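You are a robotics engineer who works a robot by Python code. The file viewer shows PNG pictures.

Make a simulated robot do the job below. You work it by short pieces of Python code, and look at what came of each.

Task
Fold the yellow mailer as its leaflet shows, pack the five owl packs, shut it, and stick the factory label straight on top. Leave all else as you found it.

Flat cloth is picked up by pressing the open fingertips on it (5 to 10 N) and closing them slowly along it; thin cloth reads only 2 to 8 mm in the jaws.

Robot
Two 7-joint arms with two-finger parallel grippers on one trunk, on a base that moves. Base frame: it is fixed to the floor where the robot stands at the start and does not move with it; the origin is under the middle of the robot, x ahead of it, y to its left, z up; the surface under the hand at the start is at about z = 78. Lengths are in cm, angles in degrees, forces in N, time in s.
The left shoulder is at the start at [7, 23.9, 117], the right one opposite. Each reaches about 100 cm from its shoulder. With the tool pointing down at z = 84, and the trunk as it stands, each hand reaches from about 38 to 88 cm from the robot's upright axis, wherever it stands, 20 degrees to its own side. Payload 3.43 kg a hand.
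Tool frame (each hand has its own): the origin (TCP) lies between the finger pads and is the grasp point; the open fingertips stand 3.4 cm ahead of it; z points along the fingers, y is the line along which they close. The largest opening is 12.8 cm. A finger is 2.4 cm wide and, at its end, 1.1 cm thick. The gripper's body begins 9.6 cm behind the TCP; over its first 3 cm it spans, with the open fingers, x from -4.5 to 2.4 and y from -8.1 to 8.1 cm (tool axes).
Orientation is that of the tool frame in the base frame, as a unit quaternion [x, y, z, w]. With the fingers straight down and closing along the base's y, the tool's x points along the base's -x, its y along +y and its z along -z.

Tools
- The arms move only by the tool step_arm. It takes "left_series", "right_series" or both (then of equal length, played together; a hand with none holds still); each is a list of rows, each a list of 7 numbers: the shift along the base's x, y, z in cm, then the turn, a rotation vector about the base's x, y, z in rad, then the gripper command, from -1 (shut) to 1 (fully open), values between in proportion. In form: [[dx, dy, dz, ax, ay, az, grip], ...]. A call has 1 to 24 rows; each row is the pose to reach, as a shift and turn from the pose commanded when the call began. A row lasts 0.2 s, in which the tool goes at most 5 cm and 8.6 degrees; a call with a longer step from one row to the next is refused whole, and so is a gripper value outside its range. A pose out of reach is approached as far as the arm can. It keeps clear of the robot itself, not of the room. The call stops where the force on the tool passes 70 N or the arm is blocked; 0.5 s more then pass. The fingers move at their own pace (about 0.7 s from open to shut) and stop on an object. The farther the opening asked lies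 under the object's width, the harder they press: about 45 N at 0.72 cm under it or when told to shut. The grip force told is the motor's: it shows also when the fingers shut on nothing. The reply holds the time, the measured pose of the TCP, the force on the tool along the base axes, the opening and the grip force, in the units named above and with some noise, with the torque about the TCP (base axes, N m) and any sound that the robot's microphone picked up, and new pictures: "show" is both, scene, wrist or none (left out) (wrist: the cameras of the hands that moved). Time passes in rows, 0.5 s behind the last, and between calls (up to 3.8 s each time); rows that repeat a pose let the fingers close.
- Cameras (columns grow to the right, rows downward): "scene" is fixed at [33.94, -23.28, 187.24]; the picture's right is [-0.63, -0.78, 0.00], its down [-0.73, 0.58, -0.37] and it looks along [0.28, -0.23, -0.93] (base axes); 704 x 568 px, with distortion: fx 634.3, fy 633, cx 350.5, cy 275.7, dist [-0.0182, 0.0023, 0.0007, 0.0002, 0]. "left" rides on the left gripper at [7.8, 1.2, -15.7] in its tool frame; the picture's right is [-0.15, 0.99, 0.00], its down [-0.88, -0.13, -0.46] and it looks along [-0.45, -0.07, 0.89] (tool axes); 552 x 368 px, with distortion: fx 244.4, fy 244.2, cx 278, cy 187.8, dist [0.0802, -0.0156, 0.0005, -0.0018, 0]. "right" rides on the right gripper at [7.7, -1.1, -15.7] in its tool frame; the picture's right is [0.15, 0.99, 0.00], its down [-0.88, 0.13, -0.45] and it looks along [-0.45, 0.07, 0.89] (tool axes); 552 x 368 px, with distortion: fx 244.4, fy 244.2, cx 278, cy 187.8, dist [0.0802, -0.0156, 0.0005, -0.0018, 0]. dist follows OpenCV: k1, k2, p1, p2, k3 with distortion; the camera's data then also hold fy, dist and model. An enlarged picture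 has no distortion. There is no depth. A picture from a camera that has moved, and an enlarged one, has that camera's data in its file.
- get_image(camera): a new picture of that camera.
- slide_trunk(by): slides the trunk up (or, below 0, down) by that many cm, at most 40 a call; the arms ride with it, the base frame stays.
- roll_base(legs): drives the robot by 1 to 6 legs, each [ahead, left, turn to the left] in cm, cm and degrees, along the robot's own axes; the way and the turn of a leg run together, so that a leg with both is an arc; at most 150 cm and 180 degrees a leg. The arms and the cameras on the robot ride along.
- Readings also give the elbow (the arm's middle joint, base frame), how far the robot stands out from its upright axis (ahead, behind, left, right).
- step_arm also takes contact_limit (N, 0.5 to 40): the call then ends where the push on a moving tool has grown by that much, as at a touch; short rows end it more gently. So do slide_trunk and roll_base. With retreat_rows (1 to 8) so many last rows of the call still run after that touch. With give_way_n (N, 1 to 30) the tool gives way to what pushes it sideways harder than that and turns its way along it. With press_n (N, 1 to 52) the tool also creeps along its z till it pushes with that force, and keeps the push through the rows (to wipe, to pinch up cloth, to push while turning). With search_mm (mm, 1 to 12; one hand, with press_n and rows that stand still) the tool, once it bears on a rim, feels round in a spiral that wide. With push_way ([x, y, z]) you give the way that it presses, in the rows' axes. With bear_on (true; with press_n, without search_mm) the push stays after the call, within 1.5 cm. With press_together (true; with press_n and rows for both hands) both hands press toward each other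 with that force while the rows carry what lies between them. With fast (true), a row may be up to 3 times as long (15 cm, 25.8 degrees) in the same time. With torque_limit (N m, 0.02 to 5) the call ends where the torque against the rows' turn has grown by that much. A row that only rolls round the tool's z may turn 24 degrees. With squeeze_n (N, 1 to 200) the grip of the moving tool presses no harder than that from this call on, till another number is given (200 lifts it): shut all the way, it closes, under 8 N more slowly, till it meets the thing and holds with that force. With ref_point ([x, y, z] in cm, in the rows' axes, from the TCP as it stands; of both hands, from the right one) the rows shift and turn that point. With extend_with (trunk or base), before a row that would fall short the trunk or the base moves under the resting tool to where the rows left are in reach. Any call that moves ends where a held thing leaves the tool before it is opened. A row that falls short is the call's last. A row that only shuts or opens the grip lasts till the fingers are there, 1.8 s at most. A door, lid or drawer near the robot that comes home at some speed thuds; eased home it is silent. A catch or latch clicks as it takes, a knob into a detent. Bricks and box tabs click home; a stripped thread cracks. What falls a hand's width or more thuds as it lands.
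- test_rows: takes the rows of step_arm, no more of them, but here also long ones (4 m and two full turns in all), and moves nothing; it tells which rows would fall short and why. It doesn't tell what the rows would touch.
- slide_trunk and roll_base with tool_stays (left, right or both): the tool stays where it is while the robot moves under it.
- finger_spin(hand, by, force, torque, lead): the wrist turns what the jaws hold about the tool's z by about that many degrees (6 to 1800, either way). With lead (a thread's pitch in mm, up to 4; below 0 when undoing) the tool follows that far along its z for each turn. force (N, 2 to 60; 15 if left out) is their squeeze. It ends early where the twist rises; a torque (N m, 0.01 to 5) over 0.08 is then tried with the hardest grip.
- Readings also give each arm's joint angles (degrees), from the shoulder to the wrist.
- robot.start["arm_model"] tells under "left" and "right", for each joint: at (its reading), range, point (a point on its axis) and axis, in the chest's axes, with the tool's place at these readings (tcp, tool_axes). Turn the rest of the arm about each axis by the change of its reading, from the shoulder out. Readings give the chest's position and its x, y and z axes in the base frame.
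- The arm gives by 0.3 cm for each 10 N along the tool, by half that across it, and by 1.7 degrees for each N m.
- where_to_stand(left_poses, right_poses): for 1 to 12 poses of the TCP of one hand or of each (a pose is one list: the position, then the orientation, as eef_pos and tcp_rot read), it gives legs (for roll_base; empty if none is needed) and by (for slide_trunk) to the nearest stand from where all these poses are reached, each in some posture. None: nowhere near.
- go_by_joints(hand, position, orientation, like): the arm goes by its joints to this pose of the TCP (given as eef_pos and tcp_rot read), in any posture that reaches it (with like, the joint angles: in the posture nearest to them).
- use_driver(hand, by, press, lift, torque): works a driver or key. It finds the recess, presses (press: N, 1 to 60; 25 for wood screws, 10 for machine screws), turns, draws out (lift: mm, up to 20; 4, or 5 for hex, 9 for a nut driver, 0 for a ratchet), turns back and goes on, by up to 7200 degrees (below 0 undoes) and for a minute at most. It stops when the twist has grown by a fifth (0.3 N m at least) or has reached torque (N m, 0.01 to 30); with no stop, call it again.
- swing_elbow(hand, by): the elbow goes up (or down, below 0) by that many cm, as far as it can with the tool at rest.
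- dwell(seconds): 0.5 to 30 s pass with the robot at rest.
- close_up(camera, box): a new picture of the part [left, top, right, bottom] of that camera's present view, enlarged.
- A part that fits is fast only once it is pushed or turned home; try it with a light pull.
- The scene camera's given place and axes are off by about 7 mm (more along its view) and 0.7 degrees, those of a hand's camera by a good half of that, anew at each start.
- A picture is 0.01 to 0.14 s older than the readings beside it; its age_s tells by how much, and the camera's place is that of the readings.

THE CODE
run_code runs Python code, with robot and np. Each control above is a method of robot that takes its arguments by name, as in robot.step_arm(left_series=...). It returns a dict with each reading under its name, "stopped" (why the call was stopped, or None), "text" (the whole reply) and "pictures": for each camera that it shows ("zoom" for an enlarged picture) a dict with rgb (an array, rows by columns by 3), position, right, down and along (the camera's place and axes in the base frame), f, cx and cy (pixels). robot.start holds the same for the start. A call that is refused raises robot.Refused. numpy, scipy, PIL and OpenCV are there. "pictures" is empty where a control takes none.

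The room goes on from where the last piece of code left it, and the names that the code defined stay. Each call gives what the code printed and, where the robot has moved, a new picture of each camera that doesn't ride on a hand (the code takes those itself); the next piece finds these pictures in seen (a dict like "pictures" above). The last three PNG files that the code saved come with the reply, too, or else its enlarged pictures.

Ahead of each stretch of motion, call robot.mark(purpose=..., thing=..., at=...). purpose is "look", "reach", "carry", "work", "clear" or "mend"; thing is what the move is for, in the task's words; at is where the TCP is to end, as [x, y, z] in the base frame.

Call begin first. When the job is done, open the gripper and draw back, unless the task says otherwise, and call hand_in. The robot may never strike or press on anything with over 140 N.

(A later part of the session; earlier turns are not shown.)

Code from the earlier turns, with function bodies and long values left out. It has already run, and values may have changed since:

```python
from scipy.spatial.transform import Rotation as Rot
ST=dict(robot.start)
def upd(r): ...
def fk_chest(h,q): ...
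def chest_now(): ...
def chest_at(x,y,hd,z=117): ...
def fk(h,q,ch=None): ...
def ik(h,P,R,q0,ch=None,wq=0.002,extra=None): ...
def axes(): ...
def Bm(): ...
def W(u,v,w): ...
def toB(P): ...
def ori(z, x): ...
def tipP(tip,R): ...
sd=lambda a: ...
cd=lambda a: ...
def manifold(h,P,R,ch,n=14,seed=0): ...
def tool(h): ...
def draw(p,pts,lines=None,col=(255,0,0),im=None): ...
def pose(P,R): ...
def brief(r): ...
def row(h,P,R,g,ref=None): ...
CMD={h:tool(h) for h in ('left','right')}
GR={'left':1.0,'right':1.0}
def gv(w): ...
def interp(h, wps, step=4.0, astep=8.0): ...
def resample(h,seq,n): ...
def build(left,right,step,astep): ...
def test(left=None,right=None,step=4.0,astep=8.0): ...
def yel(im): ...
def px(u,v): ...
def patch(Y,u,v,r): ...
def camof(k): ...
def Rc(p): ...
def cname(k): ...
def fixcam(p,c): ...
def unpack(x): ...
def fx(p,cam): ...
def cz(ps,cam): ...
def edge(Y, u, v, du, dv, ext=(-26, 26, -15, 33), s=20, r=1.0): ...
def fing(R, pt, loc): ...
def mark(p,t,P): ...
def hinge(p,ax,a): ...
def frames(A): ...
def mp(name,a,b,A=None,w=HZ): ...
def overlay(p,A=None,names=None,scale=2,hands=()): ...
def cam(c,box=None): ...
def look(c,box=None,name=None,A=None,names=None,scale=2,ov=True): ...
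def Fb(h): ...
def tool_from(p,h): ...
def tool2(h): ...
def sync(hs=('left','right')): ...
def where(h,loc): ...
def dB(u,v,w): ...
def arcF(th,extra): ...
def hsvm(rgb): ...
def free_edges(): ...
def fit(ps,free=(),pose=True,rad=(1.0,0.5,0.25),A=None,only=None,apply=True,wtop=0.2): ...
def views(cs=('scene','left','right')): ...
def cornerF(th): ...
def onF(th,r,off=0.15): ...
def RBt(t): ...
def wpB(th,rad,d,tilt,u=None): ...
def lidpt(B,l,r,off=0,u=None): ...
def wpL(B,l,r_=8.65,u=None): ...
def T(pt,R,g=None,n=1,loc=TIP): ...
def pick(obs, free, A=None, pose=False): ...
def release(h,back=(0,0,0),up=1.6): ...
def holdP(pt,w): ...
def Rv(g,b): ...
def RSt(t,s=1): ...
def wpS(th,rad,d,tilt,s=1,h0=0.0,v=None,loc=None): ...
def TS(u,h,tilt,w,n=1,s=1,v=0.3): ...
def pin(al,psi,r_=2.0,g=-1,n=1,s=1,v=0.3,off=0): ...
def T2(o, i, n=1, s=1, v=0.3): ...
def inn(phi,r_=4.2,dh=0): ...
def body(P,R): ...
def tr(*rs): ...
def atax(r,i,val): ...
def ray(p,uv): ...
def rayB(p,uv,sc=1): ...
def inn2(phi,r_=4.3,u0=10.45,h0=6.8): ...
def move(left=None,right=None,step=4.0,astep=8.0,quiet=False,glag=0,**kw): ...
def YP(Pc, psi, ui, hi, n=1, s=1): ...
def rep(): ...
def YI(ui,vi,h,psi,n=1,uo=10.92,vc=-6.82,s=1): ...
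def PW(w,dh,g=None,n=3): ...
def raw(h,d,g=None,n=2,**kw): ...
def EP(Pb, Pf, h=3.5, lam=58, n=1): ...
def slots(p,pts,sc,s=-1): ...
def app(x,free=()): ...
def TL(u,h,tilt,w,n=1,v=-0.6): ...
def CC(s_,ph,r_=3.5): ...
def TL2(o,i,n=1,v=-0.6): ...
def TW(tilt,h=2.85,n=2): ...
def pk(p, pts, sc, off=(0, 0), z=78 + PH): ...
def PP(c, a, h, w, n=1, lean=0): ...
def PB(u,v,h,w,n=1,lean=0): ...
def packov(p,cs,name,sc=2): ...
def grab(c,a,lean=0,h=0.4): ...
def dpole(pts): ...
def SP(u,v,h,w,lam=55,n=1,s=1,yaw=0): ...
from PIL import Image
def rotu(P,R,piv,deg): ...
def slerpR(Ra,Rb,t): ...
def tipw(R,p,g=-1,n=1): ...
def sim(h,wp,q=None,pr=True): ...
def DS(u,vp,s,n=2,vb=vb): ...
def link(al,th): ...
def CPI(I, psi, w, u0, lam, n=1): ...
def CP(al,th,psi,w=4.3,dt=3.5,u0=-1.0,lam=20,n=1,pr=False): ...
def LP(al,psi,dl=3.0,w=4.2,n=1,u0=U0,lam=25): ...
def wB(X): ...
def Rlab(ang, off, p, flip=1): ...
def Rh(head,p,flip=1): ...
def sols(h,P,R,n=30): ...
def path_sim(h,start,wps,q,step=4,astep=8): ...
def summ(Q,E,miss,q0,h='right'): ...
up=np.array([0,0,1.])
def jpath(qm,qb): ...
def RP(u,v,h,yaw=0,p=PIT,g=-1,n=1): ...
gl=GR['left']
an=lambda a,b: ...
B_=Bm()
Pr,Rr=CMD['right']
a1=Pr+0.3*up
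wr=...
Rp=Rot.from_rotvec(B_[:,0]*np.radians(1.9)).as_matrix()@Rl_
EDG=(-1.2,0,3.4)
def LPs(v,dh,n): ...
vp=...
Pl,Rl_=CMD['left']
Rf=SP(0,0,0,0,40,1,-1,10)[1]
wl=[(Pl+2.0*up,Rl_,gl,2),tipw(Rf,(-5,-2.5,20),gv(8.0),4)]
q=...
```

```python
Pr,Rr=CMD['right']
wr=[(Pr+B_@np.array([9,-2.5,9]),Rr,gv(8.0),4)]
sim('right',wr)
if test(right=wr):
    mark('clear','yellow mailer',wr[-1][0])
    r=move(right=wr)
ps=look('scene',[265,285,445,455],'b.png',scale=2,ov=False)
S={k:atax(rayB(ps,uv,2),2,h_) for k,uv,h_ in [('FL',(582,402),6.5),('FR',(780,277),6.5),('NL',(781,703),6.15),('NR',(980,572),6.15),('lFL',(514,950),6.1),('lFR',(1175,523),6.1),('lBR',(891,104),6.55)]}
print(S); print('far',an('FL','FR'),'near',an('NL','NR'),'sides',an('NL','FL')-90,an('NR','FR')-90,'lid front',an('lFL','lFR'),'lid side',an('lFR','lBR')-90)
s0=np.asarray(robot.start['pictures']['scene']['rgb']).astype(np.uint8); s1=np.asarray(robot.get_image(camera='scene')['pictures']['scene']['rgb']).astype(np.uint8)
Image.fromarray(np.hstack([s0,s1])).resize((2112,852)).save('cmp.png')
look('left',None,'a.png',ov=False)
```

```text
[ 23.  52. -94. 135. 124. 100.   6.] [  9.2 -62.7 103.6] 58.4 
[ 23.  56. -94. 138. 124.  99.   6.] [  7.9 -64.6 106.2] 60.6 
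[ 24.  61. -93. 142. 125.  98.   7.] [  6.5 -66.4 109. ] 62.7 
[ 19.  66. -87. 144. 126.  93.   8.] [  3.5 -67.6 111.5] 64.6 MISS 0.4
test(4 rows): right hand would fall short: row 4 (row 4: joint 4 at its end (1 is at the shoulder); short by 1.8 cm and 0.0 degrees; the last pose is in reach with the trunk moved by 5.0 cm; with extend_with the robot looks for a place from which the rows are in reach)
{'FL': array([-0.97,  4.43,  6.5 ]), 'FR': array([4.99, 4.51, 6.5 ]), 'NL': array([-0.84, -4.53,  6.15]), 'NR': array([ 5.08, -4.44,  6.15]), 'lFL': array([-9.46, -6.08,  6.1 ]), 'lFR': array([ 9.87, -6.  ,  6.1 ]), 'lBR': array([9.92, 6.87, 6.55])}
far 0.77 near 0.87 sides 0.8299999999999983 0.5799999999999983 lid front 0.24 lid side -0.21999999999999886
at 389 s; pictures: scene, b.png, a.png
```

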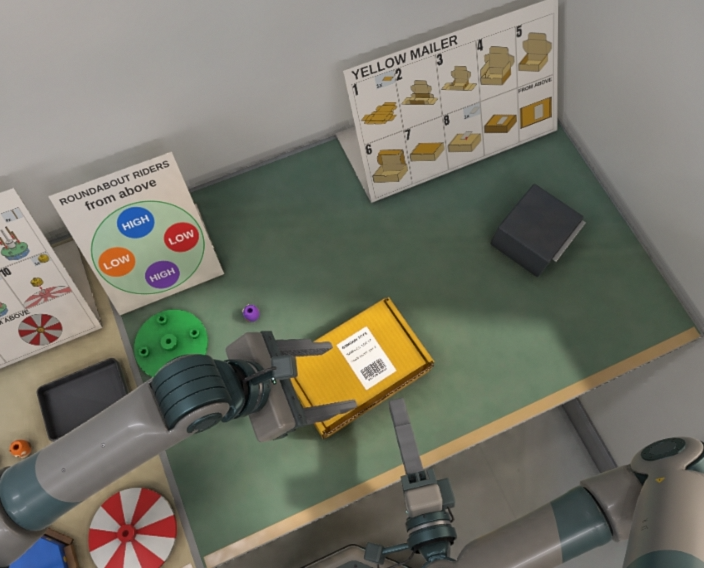

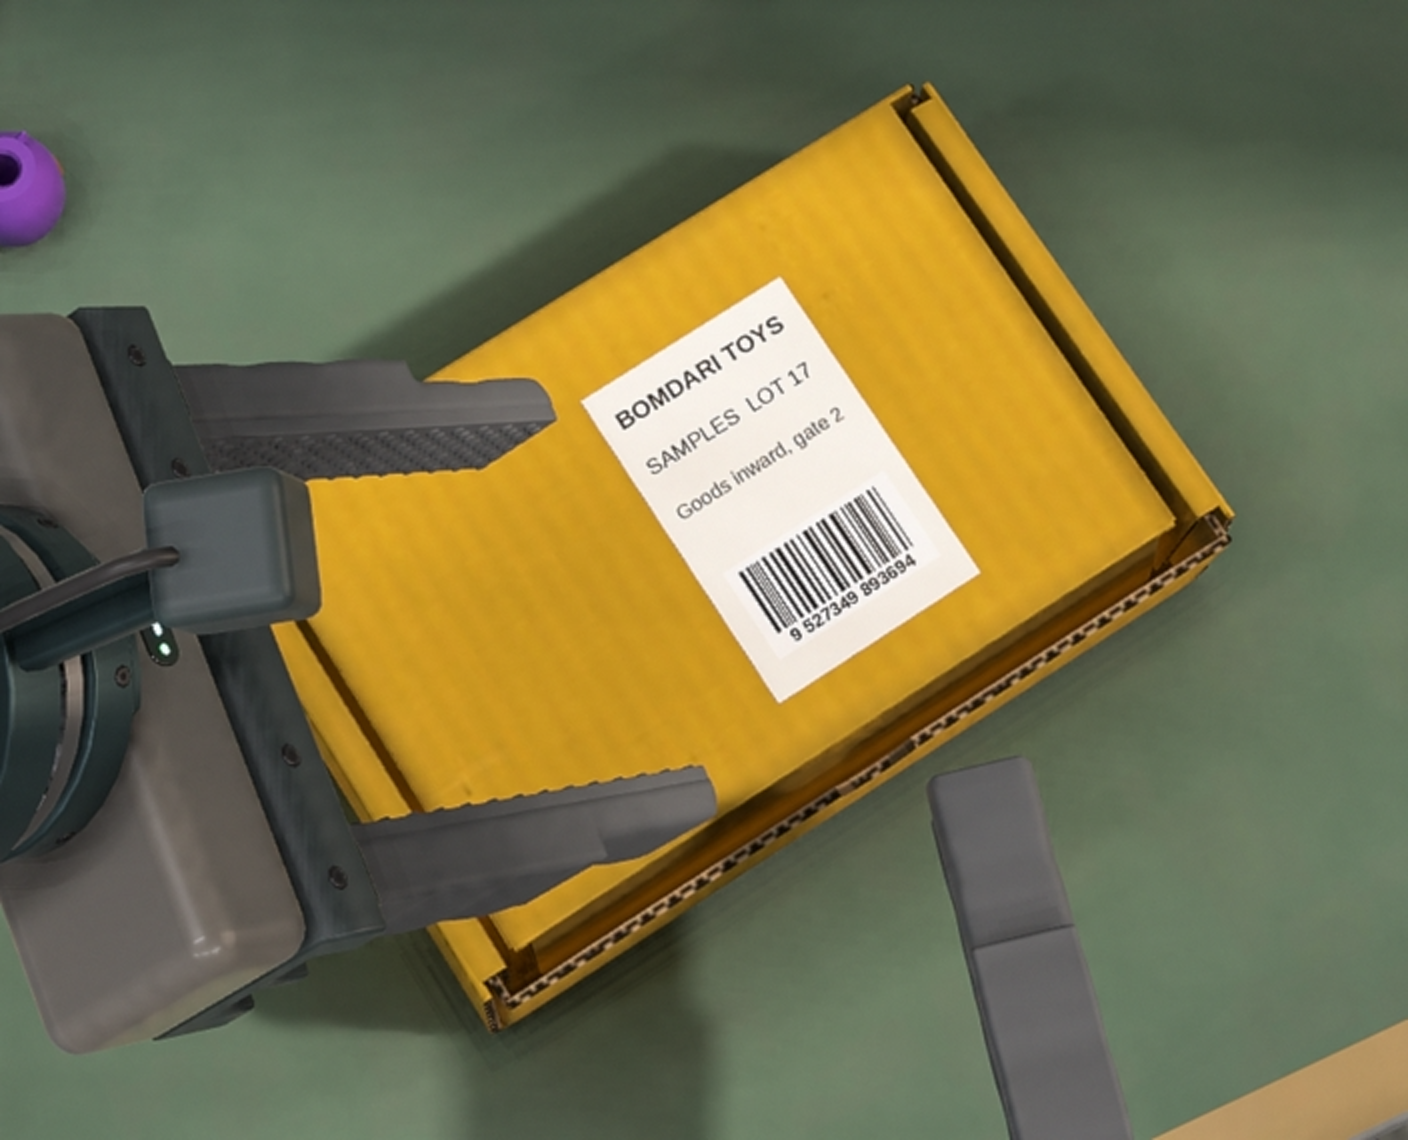

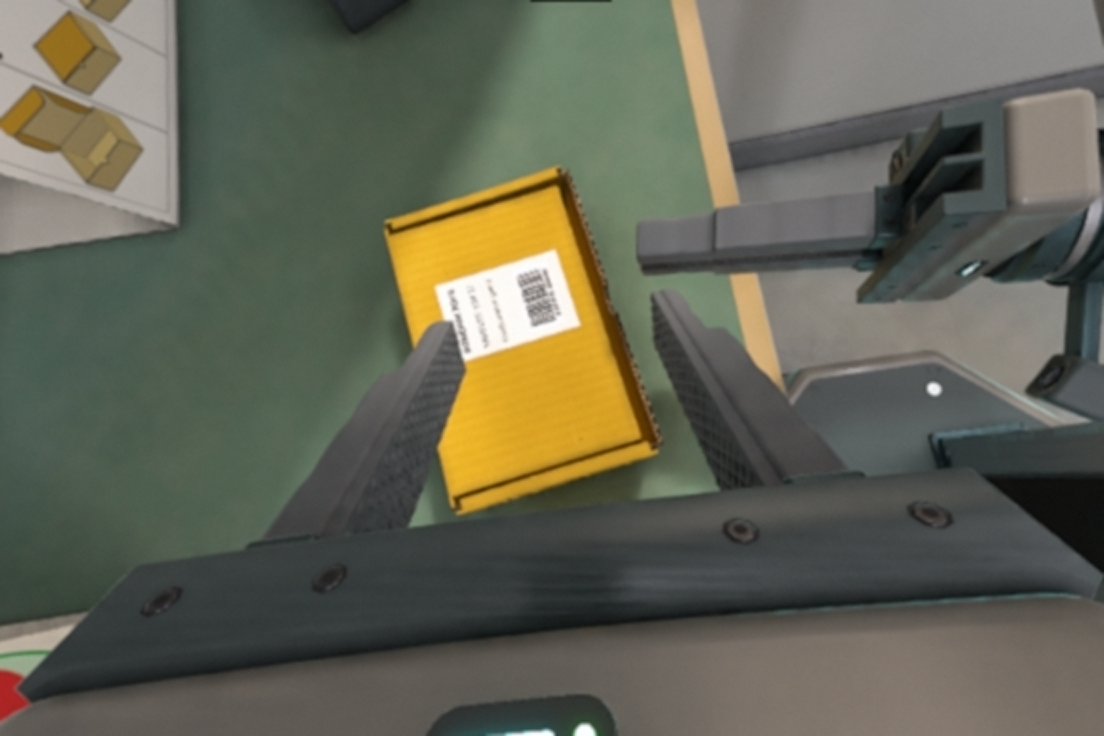

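```python
wr=[(Pr+B_@np.array([20,0,7]),Rr,gv(8.0),5)]
sim('right',wr)
if test(right=wr):
    mark('clear','yellow mailer',wr[-1][0])
    r=move(right=wr)
s0=np.asarray(robot.start['pictures']['scene']['rgb']).astype(np.uint8); s1=np.asarray(robot.get_image(camera='scene')['pictures']['scene']['rgb']).astype(np.uint8)
Image.fromarray(s0).resize((1056,852)).save('start_s.png'); Image.fromarray(s1).resize((1056,852)).save('end_s.png')
ps=look('scene',[265,285,445,455],'b.png',scale=1,ov=False)
```

```text
[ 23.  53. -94. 132. 125.  98.   8.] [  9.  -63.1 104.2] 58.9 
[ 24.  58. -93. 134. 126.  95.  11.] [  7.6 -65.4 107.3] 61.4 
[ 25.  64. -93. 135. 127.  91.  15.] [  6.  -67.3 110.6] 63.6 
[ 26.  69. -92. 135. 129.  87.  18.] [  4.4 -68.8 114. ] 65.5 
[ 27.  74. -92. 134. 129.  83.  22.] [  2.7 -69.9 117.4] 67.0 
[ 28.  79. -91. 133. 130.  78.  26.] [  1.  -70.6 120.7] 68.1 
test(6 rows): every row is in reach
t=391.1 stop=None
 l tipB [-5.09 -2.61 19.33] zB [ 0.63 -0.11 -0.77] xB [ 0.76 -0.13  0.64] F [-0.2 -0.6 -0.2] w 7.95 g 0 q [ 61  14 -73 106  69 -66 173] elb r-28 z111
 r tipB [21.2  -9.12 16.96] zB [ 0.34  0.91 -0.21] xB [-0.94  0.33 -0.07] F [ 0.2 -0.4 -0.1] w 8.02 g 0 q [ 26  80 -89 134 130  79  25] elb r69 z121
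 extra {"right joints allow a turn about the tool's z of": [150.0, -200.0], 'stops so far': '1, the hardest at 115 N'}
at 391 s; pictures: scene, start_s.png, end_s.png, b.png
```

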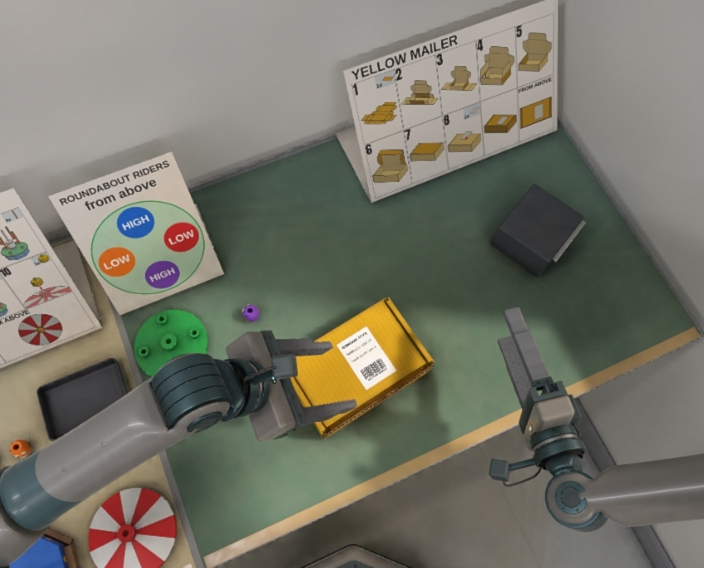

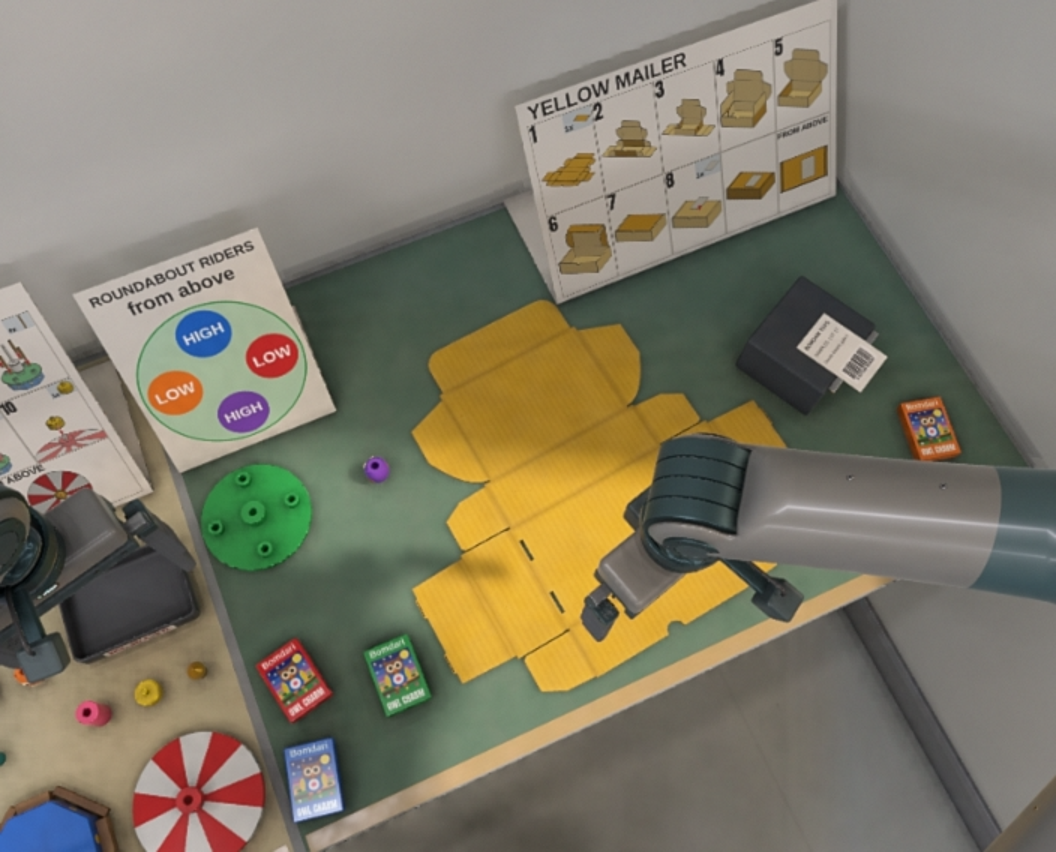

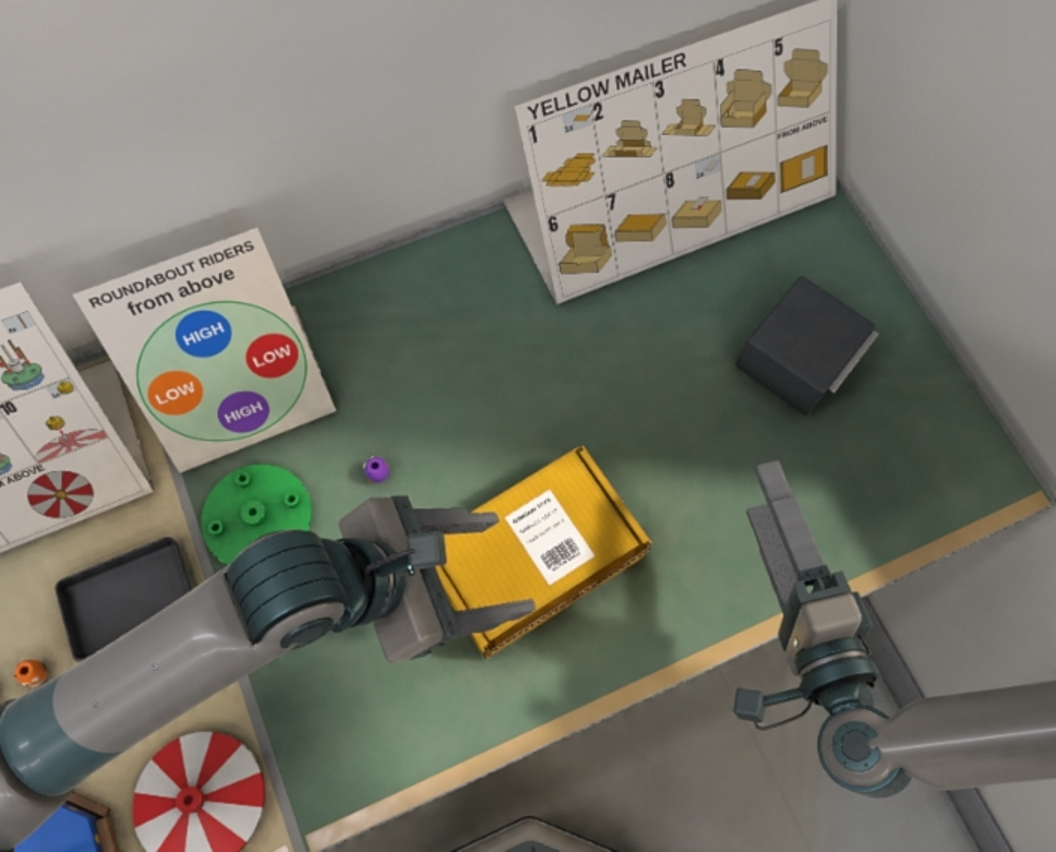

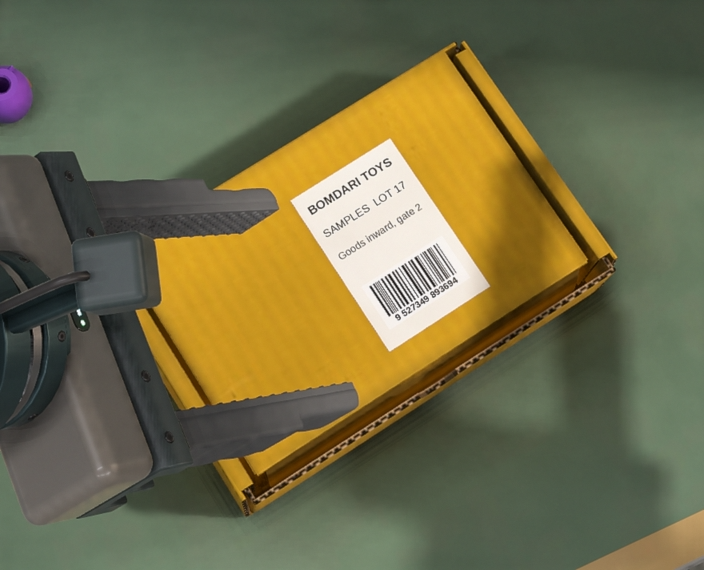

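Request:
hand_in()

```text
Handed in.
```

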